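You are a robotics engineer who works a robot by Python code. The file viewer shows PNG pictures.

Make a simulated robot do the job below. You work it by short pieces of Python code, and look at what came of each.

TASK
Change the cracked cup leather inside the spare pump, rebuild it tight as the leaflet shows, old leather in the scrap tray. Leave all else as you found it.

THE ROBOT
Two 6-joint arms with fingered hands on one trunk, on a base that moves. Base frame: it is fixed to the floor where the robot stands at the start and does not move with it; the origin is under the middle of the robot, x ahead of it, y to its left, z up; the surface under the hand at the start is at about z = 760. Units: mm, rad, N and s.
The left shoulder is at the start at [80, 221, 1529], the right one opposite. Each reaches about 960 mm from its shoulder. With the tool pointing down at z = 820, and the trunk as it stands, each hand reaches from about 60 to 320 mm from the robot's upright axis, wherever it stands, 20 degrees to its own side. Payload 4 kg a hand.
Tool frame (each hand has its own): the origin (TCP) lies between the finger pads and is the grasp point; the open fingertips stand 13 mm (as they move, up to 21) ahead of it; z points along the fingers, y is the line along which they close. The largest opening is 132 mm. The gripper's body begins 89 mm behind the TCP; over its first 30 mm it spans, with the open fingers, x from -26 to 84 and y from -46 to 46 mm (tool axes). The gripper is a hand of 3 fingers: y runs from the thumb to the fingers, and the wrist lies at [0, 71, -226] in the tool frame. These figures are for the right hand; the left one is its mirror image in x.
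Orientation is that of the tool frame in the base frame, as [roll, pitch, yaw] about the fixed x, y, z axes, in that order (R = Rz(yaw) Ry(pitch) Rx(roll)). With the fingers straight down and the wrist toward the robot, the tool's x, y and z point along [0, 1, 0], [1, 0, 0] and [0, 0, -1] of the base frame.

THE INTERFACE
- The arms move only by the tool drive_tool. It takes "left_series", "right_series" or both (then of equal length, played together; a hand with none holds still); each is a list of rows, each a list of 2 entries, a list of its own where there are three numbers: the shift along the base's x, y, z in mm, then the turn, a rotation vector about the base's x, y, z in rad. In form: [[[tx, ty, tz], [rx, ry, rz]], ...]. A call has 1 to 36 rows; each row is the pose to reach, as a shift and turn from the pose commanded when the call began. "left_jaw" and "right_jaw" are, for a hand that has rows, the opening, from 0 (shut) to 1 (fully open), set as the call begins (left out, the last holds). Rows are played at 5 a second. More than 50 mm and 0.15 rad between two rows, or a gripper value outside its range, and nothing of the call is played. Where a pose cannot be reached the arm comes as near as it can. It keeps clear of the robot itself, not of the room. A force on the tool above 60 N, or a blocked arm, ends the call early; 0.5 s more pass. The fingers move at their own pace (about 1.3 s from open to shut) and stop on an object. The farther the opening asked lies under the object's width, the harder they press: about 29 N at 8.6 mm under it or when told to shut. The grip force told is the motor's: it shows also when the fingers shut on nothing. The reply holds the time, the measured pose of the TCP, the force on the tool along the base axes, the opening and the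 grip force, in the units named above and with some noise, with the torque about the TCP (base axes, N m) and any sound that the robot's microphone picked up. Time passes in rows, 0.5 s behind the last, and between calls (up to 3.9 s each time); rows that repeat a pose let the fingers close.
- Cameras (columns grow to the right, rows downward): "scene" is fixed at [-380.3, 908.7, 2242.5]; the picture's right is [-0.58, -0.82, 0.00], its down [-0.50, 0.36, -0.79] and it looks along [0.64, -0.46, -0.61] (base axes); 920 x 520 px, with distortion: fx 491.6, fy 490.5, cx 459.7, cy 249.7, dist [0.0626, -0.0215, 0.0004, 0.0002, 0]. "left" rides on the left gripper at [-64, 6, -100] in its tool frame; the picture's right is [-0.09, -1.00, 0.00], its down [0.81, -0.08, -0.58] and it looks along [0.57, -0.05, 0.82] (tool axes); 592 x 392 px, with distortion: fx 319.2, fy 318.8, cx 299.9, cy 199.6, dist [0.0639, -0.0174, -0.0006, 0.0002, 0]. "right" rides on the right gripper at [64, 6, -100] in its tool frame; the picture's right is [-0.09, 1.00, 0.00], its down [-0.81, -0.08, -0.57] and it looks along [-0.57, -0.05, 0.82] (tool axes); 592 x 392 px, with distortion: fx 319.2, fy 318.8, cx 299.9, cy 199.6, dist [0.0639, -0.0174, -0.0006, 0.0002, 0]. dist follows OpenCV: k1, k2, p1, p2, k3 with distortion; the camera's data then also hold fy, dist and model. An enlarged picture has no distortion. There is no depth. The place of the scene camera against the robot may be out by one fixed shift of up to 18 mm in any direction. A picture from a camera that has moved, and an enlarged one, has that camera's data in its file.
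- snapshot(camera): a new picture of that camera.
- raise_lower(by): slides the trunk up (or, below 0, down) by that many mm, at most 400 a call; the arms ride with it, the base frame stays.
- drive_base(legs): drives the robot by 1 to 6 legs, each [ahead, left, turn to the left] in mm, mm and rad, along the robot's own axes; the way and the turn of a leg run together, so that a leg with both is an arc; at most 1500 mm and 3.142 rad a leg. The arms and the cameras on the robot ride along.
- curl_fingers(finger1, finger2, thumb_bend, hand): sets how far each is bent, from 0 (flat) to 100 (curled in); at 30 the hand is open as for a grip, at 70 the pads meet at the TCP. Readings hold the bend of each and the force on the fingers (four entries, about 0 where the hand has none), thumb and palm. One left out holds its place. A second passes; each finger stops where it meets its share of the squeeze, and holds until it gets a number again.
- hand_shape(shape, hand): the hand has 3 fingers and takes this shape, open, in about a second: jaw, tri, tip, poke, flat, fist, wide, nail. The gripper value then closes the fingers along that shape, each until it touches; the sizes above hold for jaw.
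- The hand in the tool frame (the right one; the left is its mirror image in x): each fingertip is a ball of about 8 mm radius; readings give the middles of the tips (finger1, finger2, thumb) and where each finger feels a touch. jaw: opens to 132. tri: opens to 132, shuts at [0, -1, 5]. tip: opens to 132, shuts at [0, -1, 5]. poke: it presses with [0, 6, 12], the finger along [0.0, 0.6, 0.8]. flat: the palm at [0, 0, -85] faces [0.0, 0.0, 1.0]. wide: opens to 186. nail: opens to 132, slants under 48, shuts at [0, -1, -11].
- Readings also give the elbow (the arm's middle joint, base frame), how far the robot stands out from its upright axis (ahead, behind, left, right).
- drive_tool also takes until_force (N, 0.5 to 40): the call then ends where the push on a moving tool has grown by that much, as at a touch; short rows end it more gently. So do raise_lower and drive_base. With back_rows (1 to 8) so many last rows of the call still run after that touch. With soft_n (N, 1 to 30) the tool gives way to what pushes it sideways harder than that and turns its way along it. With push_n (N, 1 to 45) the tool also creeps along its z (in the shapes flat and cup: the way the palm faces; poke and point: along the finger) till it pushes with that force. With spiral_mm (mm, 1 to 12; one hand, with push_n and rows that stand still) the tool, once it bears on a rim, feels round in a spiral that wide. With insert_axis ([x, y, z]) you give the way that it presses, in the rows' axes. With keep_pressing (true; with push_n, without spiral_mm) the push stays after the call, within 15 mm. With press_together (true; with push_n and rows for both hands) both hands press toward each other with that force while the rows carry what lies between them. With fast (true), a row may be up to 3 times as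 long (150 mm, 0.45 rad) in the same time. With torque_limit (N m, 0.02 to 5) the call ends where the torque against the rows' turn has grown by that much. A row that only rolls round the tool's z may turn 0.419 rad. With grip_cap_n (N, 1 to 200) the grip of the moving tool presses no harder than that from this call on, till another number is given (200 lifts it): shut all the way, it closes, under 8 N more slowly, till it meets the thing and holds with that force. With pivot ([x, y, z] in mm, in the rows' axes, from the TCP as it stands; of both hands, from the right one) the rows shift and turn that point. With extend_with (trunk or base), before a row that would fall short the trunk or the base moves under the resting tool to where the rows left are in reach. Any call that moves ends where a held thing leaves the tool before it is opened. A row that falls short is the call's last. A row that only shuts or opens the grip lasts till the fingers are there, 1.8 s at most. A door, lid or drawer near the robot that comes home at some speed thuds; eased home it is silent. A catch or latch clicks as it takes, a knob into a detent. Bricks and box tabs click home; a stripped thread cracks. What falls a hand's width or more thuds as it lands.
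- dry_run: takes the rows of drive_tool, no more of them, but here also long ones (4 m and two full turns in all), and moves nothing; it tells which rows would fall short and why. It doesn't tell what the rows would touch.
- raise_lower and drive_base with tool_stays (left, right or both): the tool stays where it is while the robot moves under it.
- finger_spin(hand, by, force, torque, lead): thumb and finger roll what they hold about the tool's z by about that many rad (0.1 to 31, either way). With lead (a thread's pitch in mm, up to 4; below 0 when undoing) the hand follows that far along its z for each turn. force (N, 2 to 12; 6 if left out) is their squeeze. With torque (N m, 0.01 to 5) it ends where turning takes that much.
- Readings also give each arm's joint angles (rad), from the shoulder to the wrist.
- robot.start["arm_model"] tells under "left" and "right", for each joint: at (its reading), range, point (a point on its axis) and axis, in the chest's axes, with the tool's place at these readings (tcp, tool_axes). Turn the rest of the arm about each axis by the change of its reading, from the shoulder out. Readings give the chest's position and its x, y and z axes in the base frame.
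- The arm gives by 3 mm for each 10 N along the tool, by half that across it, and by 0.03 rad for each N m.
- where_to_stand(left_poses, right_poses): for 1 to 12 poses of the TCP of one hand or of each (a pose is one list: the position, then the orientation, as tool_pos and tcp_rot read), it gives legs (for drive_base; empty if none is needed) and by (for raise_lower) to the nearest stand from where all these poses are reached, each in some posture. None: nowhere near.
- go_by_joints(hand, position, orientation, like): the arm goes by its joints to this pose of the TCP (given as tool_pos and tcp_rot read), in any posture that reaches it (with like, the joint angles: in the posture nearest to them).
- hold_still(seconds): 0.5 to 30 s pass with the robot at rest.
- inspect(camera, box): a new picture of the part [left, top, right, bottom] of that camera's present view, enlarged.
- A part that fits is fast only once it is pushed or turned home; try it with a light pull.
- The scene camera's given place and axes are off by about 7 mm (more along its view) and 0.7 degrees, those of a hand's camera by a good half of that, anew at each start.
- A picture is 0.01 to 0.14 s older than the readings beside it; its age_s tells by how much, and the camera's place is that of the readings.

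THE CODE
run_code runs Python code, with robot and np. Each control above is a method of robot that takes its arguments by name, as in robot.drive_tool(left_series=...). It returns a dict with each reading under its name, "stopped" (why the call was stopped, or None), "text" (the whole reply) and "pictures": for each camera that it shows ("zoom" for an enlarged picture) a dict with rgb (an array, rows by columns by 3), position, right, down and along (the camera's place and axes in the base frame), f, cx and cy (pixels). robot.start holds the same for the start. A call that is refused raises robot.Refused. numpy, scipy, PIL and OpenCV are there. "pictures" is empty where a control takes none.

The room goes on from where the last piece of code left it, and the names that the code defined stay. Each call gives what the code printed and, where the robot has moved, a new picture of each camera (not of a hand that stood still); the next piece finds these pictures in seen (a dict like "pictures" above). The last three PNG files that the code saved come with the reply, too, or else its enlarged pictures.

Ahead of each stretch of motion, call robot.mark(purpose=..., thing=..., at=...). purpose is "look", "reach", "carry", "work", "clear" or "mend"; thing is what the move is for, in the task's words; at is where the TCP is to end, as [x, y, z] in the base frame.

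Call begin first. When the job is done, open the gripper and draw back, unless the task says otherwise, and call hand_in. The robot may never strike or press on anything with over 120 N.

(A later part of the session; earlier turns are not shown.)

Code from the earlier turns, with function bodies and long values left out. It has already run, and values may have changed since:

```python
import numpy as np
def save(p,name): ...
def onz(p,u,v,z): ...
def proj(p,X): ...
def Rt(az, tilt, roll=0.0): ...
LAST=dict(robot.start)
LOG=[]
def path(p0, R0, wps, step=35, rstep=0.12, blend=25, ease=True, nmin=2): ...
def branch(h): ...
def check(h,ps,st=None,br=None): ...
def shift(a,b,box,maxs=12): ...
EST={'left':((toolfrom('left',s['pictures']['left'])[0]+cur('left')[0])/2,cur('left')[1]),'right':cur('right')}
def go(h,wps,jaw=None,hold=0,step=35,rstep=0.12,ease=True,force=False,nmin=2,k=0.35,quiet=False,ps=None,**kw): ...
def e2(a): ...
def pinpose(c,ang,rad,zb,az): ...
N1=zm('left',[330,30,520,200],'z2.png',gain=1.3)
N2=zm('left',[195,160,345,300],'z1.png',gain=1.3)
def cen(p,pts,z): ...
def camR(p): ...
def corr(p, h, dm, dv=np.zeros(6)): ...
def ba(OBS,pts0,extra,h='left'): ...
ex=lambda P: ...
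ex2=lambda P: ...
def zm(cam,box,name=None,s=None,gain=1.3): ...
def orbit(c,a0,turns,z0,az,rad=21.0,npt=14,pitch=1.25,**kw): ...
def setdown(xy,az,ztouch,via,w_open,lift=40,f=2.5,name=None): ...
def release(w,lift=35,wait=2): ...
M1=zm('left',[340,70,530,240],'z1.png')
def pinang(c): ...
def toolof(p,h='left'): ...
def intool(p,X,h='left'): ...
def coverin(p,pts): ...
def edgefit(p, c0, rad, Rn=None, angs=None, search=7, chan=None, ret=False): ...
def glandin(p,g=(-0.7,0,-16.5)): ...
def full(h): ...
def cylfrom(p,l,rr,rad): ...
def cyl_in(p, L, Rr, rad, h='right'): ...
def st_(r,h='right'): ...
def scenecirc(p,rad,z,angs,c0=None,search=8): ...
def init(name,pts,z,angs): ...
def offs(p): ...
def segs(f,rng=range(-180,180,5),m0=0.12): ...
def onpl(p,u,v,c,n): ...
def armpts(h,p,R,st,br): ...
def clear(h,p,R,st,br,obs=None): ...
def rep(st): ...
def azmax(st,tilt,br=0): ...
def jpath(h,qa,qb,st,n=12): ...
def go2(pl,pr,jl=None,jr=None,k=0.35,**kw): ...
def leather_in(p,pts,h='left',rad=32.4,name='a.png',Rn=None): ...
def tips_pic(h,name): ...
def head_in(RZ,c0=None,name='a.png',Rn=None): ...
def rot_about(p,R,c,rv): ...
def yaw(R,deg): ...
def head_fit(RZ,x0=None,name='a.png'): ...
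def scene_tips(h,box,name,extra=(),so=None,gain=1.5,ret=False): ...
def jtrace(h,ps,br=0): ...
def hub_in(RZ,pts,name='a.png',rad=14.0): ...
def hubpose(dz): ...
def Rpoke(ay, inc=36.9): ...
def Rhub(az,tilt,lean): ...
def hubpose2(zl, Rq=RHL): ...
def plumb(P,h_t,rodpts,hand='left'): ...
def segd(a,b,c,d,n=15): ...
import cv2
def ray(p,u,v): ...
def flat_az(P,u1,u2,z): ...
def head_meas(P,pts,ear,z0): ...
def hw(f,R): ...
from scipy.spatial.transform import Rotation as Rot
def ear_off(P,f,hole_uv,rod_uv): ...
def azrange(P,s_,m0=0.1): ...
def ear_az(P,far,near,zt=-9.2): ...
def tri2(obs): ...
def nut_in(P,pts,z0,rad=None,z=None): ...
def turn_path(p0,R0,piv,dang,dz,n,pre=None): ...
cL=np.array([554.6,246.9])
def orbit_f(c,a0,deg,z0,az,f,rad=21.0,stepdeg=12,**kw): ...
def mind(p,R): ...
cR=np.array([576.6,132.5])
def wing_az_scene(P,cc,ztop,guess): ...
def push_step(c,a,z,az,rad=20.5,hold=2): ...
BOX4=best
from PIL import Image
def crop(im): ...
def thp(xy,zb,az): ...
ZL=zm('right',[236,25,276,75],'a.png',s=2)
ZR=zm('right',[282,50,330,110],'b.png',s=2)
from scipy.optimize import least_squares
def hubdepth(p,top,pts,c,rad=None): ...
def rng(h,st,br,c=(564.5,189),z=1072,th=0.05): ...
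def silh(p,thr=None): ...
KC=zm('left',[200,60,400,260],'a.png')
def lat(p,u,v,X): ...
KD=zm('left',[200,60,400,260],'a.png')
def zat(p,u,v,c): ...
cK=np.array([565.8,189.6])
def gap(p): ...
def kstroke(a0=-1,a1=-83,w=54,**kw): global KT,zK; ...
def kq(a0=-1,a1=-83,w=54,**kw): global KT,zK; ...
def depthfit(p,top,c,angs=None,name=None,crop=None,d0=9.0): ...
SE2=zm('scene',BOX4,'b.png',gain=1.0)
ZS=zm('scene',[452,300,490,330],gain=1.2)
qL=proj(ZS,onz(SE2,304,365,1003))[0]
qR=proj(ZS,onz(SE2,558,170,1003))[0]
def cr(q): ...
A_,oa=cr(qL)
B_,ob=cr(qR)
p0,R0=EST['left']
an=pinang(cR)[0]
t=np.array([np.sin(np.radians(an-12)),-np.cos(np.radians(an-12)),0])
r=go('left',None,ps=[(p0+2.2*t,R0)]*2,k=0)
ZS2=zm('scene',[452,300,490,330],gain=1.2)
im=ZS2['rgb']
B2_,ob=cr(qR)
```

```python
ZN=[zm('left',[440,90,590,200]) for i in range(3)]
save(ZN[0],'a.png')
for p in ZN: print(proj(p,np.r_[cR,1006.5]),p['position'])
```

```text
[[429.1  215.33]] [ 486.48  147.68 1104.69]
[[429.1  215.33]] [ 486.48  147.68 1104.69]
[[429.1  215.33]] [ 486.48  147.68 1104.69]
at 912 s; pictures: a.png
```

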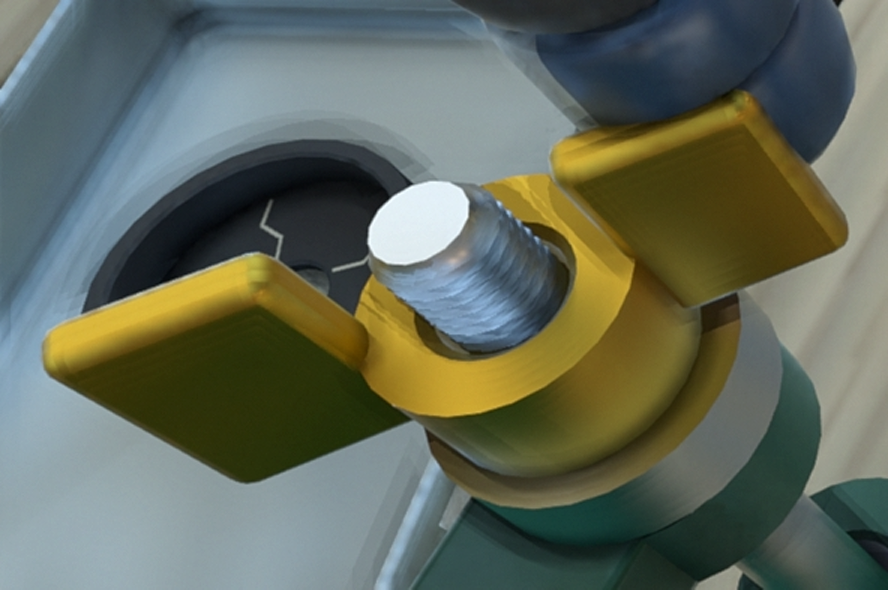

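```python
def depthfit2(p,top,c,name=None,crop=None,s=3):
    # edge points of rod top, hub outer rim and hub bore; joint fit with the hub radius fixed at 9 (distance free)
    im=cv2.GaussianBlur(p['rgb'].astype(np.float32),(0,0),0.9)
    o,v=ray(p,*top); T=o+v*np.linalg.norm(np.r_[c,1006.5]-o)
    A=np.radians(np.arange(0,360,3)); D=np.stack([np.cos(A),np.sin(A),0*A],1)
    x=np.r_[T,9.4,3.0,5.0]
    def circles(x): return [(x[:3],x[4]),(x[:3]-[0,0,x[3]],9.0),(x[:3]-[0,0,x[3]],x[5])]
    for srch in (0.45,0.3,0.2,0.15):
        obs=[]
        for X,rr in circles(x):
            uv=proj(p,X+D*rr); t=proj(p,X+D*rr+np.cross([0,0,1.],D)*0.1)-uv; t/=np.linalg.norm(t,axis=1)[:,None]; n=np.stack([t[:,1],-t[:,0]],1)
            sc=p['f']/((X-o)@np.array(p['along'])); ss=np.arange(-srch*sc-1,srch*sc+1.01,0.125); G=uv[:,None]+n[:,None]*ss[None,:,None]
            vv=cv2.remap(im,G[...,0].astype(np.float32),G[...,1].astype(np.float32),cv2.INTER_CUBIC)
            g=np.linalg.norm(vv[:,16:]-vv[:,:-16],axis=2); k=g.argmax(1); ok=(k>0)&(k<g.shape[1]-1)&(g.max(1)>10)
            obs.append((uv+n*ss[8:-8][k][:,None],n,ok))
        f=lambda x:np.concatenate([np.sum((proj(p,X+D*rr)-pt)*n,1)[ok] for (X,rr),(pt,n,ok) in zip(circles(x),obs)])
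        sol=least_squares(f,x,loss='cauchy',f_scale=0.4); x=sol.x
    if name:
        x0,y0,x1,y1=crop; out=cv2.resize(p['rgb'][y0:y1,x0:x1],None,fx=s,fy=s,interpolation=cv2.INTER_CUBIC)
        for X,rr in circles(x):
            for u in proj(p,X+D*rr): cv2.circle(out,(int((u[0]-x0+.5)*s),int((u[1]-y0+.5)*s)),1,(255,0,0),-1)
        Image.fromarray(out).save(name)
    return x.round(2),round(float(np.median(abs(sol.fun))),2),len(sol.fun)
print('orig R',depthfit2(M1,(242,332),cR,name='a.png',crop=(180,270,400,460),s=4))
print('orig R',depthfit2(N2,(620,122),cR))
print('orig L',depthfit2(N1,(585,186),cL))
for p in ZN: print('now R',depthfit2(p,(419,223),cR,name='b.png',crop=(330,150,680,450)))
print('R before last 31 deg',depthfit2(ZR,(529,423),cR)); print('now L',depthfit2(ZL,(344,466),cL),depthfit2(KD,(132,529),cL),depthfit2(KC,(139,507),cL))
```

```text
orig R (array([ 575.65,  133.44, 1007.77,    9.33,    3.  ,    5.15]), 0.19, 306)
orig R (array([ 574.86,  136.28, 1006.66,    9.29,    3.01,    5.19]), 0.19, 249)
orig L (array([ 552.82,  250.78, 1006.91,    9.37,    3.  ,    4.59]), 0.21, 279)
now R (array([ 575.72,  133.35, 1007.75,    9.54,    2.99,    5.17]), 0.24, 286)
now R (array([ 575.71,  133.35, 1007.75,    9.53,    2.99,    5.17]), 0.24, 285)
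now R (array([ 575.71,  133.35, 1007.76,    9.54,    2.99,    5.17]), 0.25, 290)
R before last 31 deg (array([ 579.39,  134.62, 1008.15,    9.49,    2.99,    5.13]), 0.32, 243)
now L (array([ 557.17,  243.02, 1009.67,    9.31,    2.94,    5.27]), 0.32, 203) (array([ 555.06,  247.37, 1007.46,    9.65,    3.03,    5.15]), 0.17, 270) (array([ 554.3 ,  247.13, 1007.38,    9.8 ,    3.04,    5.17]), 0.14, 272)
at 912 s; pictures: a.png, b.png
```

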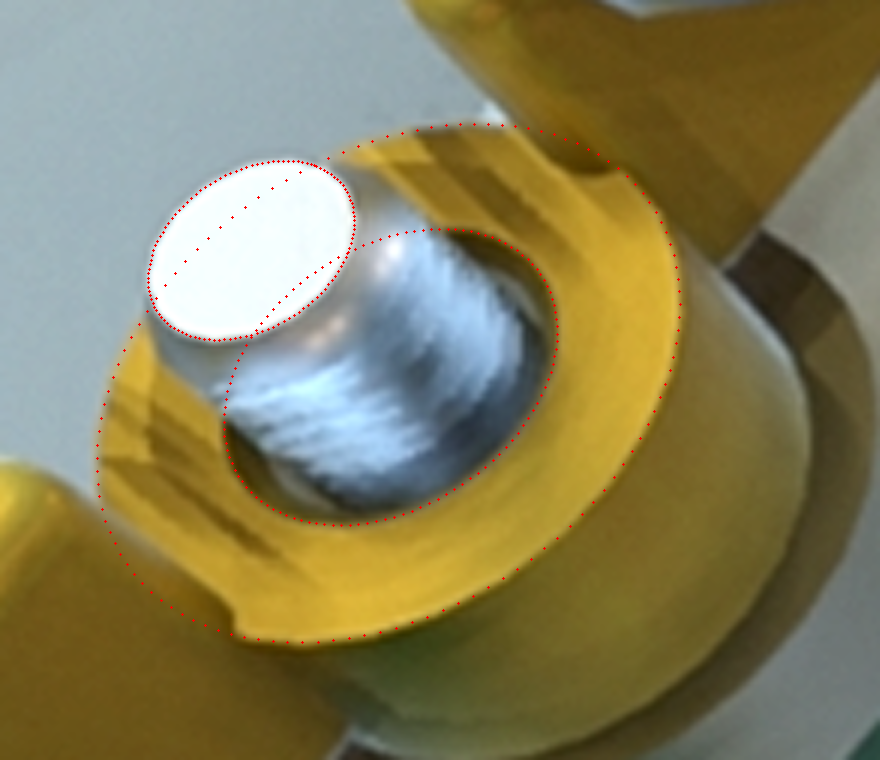

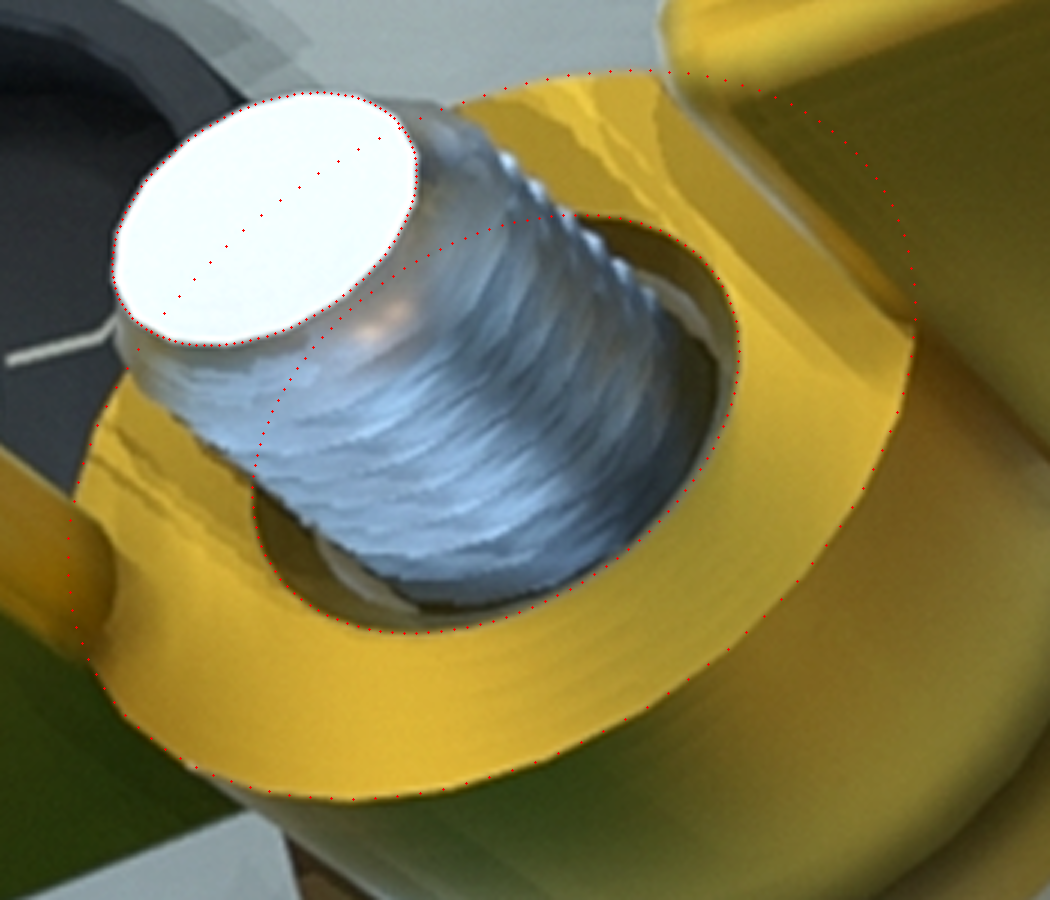

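```python
a=zm('right',[240,90,360,230],'a.png')
b=zm('right',[250,180,380,330],'b.png')
c=zm('scene',[430,335,505,395],'c.png')
```

```text
at 912 s; pictures: a.png, b.png, c.png
```

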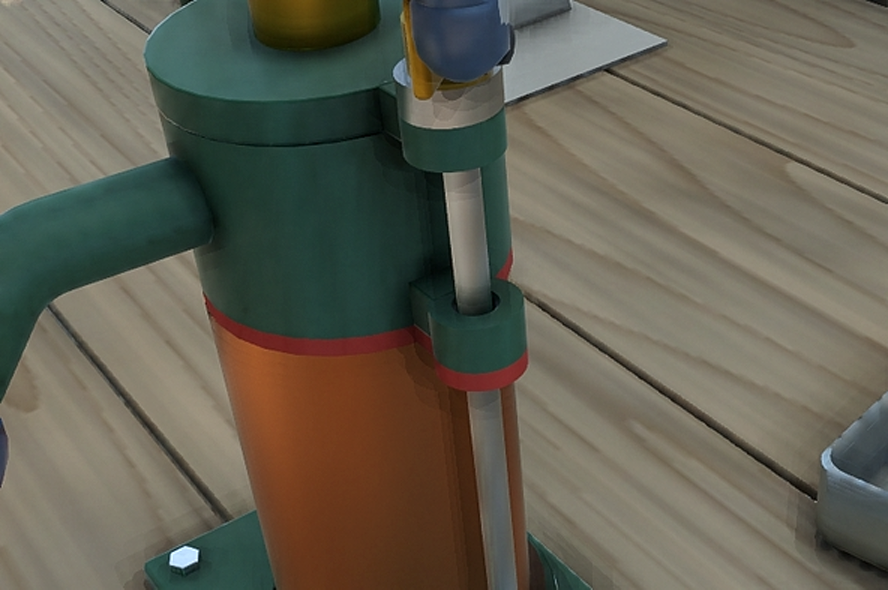

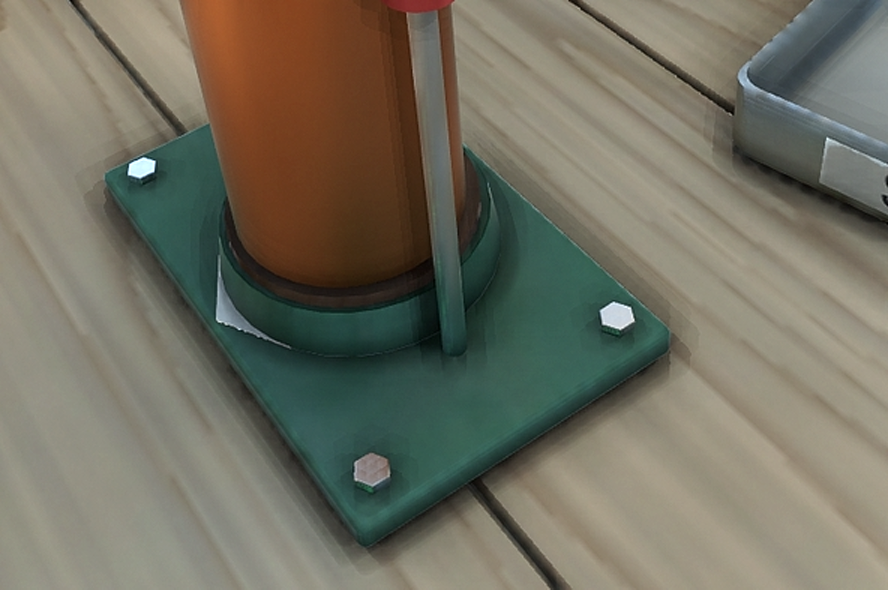

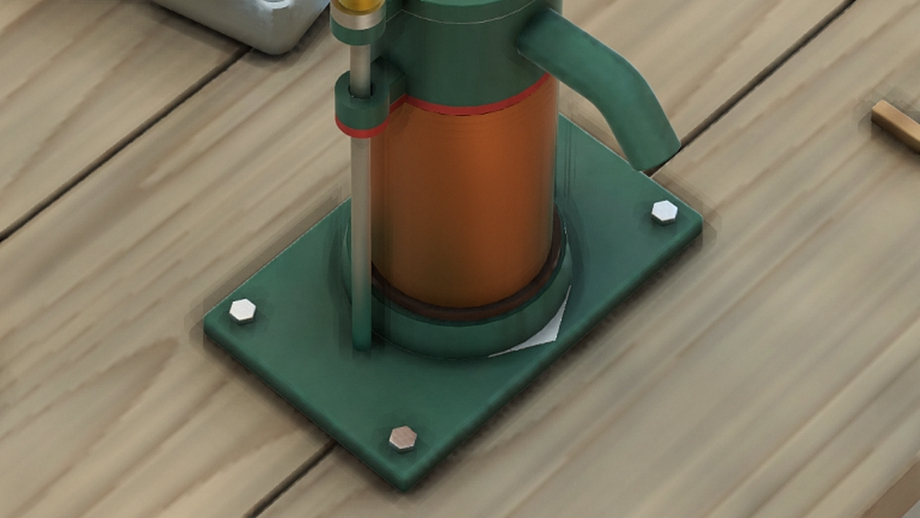

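```python
p0,R0=EST['left']
pl=path(p0,R0,[(p0+[7,-9,4],R0,10),(p0+[8,-12,45],R0,28),(np.array([490,105,1110.]),Rt(-60,0),40),(np.array([400,280,1130.]),Rt(-35,0),42)])
q0,Q0=EST['right']
pr=path(q0,Q0,[(q0-110*Q0[:,2]+[-20,0,25],Q0)],step=14)
print(check('left',pl).round(2),check('right',pr).round(2),len(pl),len(pr))
th_=np.array([p+R@[0,-75,4] for p,R in pl]); print(np.c_[th_,np.linalg.norm(th_[:,:2]-cK,axis=1)].round())
```

```text
[0.71 0.7  0.63 0.54 0.42 0.37 0.31 0.25 0.2  0.16 0.14] [ 0.09  0.06  0.03 -0.01 -0.04 -0.08 -0.12 -0.16 -0.19 -0.21] 11 10
[[ 580.  120. 1003.   71.]
 [ 585.  114. 1010.   78.]
 [ 585.  112. 1035.   80.]
 [ 577.  121. 1064.   70.]
 [ 560.  137. 1096.   53.]
 [ 541.  169. 1109.   32.]
 [ 520.  208. 1112.   49.]
 [ 498.  246. 1116.   88.]
 [ 477.  285. 1120.  130.]
 [ 454.  323. 1124.  174.]
 [ 443.  341. 1126.  195.]]
at 912 s; pictures: none, as the robot has not moved
```

```python
print(LAST['right_joint angles'],branch('right'))
for d,az,ti in (([0,-100,0],68,86),([-60,-100,-40],68,86),([-60,-100,0],50,80),([-60,-120,0],45,70),([-50,-120,20],40,65),([-80,-100,0],35,60)):
    pr=path(q0,Q0,[(q0+d,Rt(az,ti,0))],step=15,rstep=0.07); print(d,az,ti,check('right',pr).round(2))
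```

```text
[0.089, 0.093, 0.0, 1.082, 1.354, -1.911, -0.407] 0
[0, -100, 0] 68 86 [ 0.09  0.06  0.02 -0.01 -0.04 -0.07 -0.1  -0.12]
[-60, -100, -40] 68 86 [ 0.1   0.07  0.05  0.02 -0.01 -0.03 -0.06 -0.08 -0.11 -0.12]
[-60, -100, 0] 50 80 [0.11 0.11 0.11 0.11 0.11 0.1  0.1  0.09 0.08]
[-60, -120, 0] 45 70 [0.11 0.12 0.13 0.13 0.13 0.13 0.13 0.13 0.13 0.12]
[-50, -120, 20] 40 65 [0.12 0.13 0.15 0.16 0.17 0.18 0.19 0.2  0.21 0.21]
[-80, -100, 0] 35 60 [0.12 0.15 0.17 0.2  0.22 0.25 0.27 0.29 0.32 0.34 0.37 0.38]
at 912 s; pictures: none, as the robot has not moved
```

```python
pr=path(q0,Q0,[(q0+[-70,-100,10],Rt(40,65,0))],step=14,rstep=0.065); print(len(pr),check('right',pr).round(2))
robot.mark(purpose='clear',thing='spare pump',at=pl[-1][0].round().tolist())
r=go2(pl,pr,jl=1.0,jr=1.0)
SF=zm('scene',BOX4,'a.png',gain=1.0)
b=zm('scene',[380,270,560,480],'b.png')
print([l for l in r['text'].split('\n') if 'heard' in l])
```

```text
11 [0.12 0.14 0.16 0.17 0.19 0.21 0.22 0.24 0.25 0.27 0.27]
left err [ 0.5 -3.4  0.4]
t 915.9 stop None | pos [ 400.5  276.6 1130.4] x [ 0.82 -0.57 -0.01] z [-0.  0. -1.] F [-0.8, 0.5, -0.8] T [0.01, 0.05, 0.02] w 130.8 gf 0.1 ff [0.1, 0.1, 0.0, 0.0, 0.0, 0.0]
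   > left joints allow a turn about the tool's z of: [0.524, -0.524]
   > right joints allow a turn about the tool's z of: [1.047, -3.142]
right err [ 0.2 -1.6 -0.3]
t 915.9 stop None | pos [ 448.9 -120.4 1033.7] x [0.32 0.27 0.91] z [ 0.69  0.58 -0.42] F [0.1, -0.2, 0.7] T [-0.01, -0.02, 0.0] w 131.2 gf 0.0 ff [0.0, 0.0, 0.1, 0.0, 0.0, 0.0]
   > left joints allow a turn about the tool's z of: [0.524, -0.524]
   > right joints allow a turn about the tool's z of: [1.047, -3.142]
[]
at 916 s; pictures: scene, right, left, a.png, b.png
```

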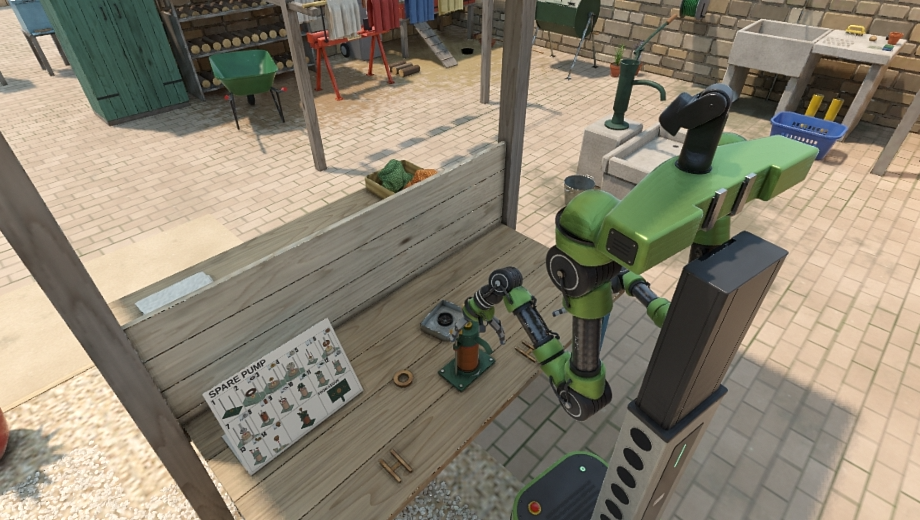

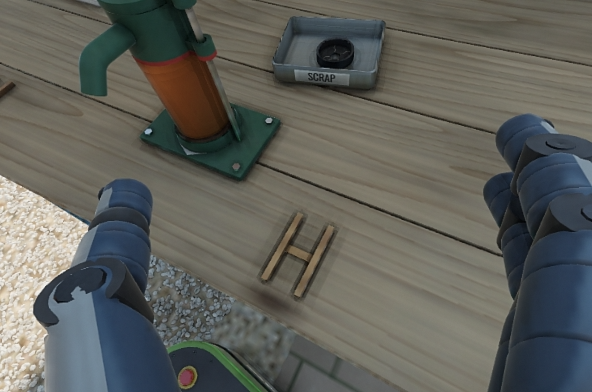

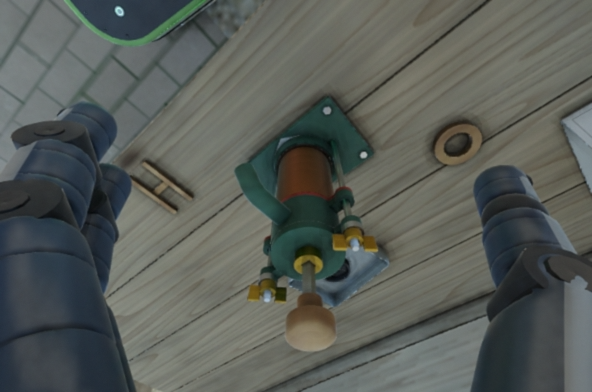

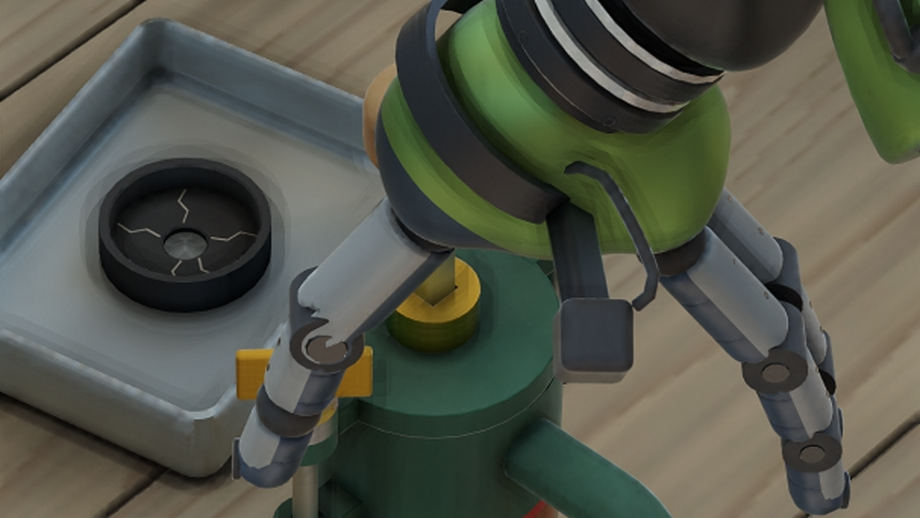

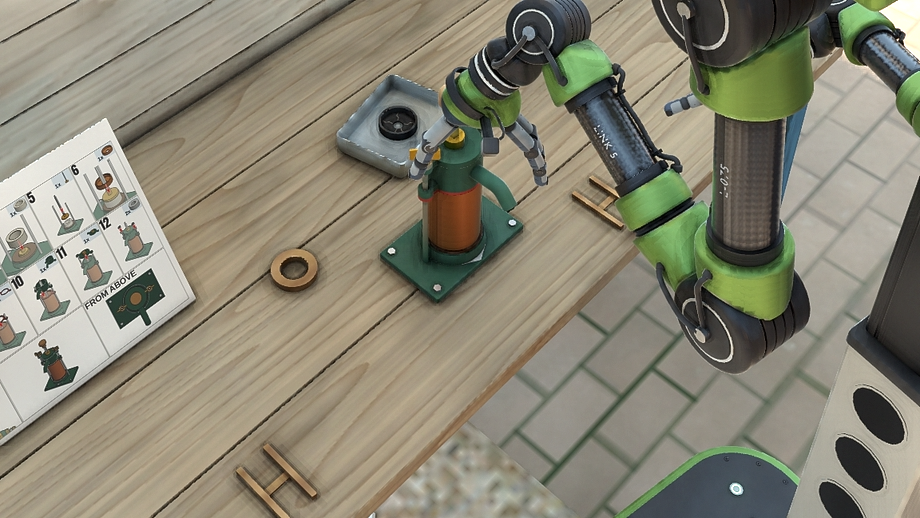

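```python
a=zm('left',[215,90,405,360],'a.png')
b=zm('right',[60,0,400,190],'b.png')
s0=robot.start['pictures']['scene']; s1=robot.snapshot(camera='scene')['pictures']['scene']
for n,box in (('tray',(420,302,450,335)),('rest left',(380,447,413,481)),('leaflet',(230,345,300,420)),('ring',(394,374,410,388))):
    print(n,shift(s0,s1,box,6))
Image.fromarray(np.hstack([cv2.resize(s['rgb'][260:500,190:570],None,fx=2.2,fy=2.2,interpolation=cv2.INTER_CUBIC) for s in (s0,s1)])).save('c.png')
```

```text
tray (array([-1.4,  0.6]), 0.241)
rest left (array([ 0.02, -0.01]), 0.99)
leaflet (array([-0.  ,  0.01]), 0.998)
ring (array([ 0.34, -0.05]), 0.58)
at 916 s; pictures: a.png, b.png, c.png
```

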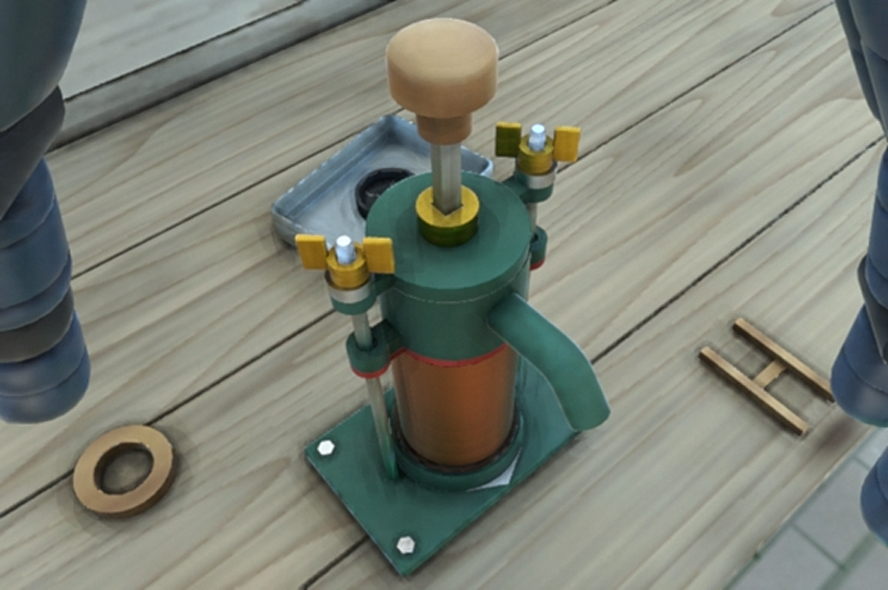

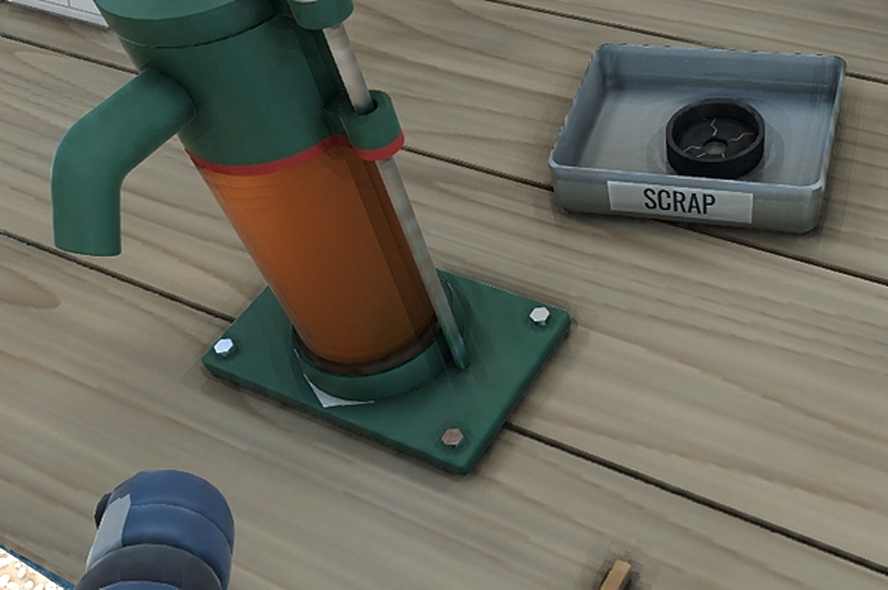

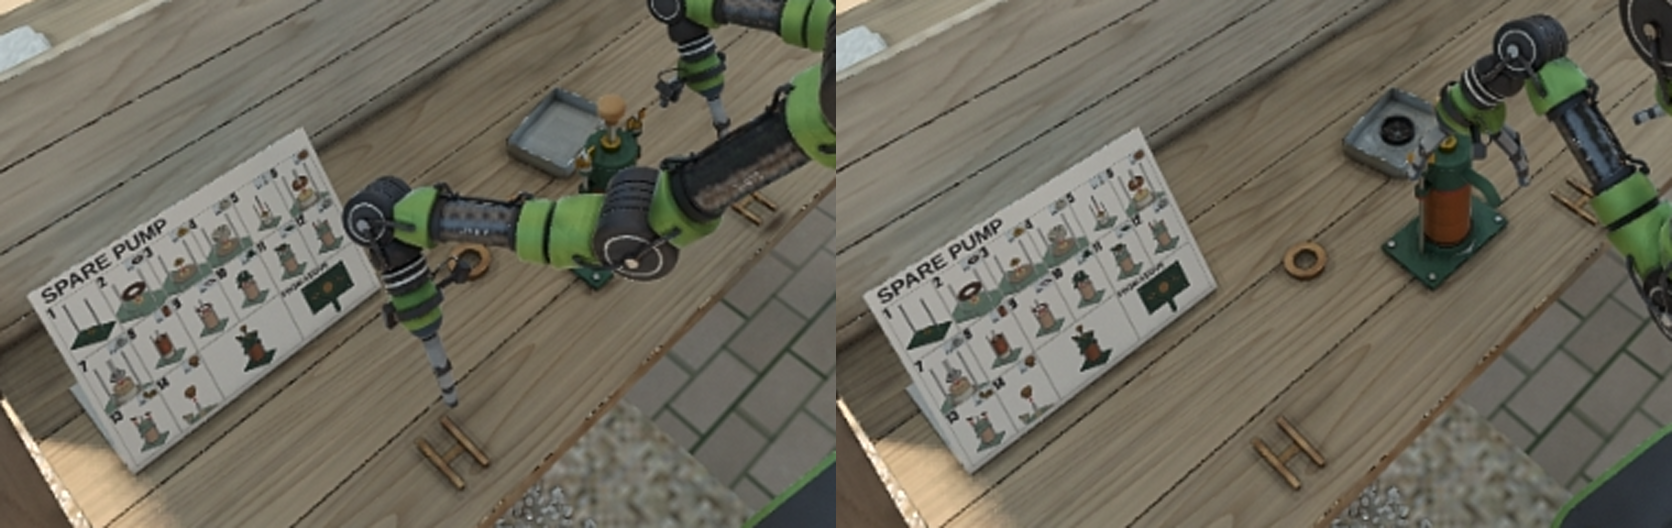

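Request:
hand_in()

```text
Handed in.
```

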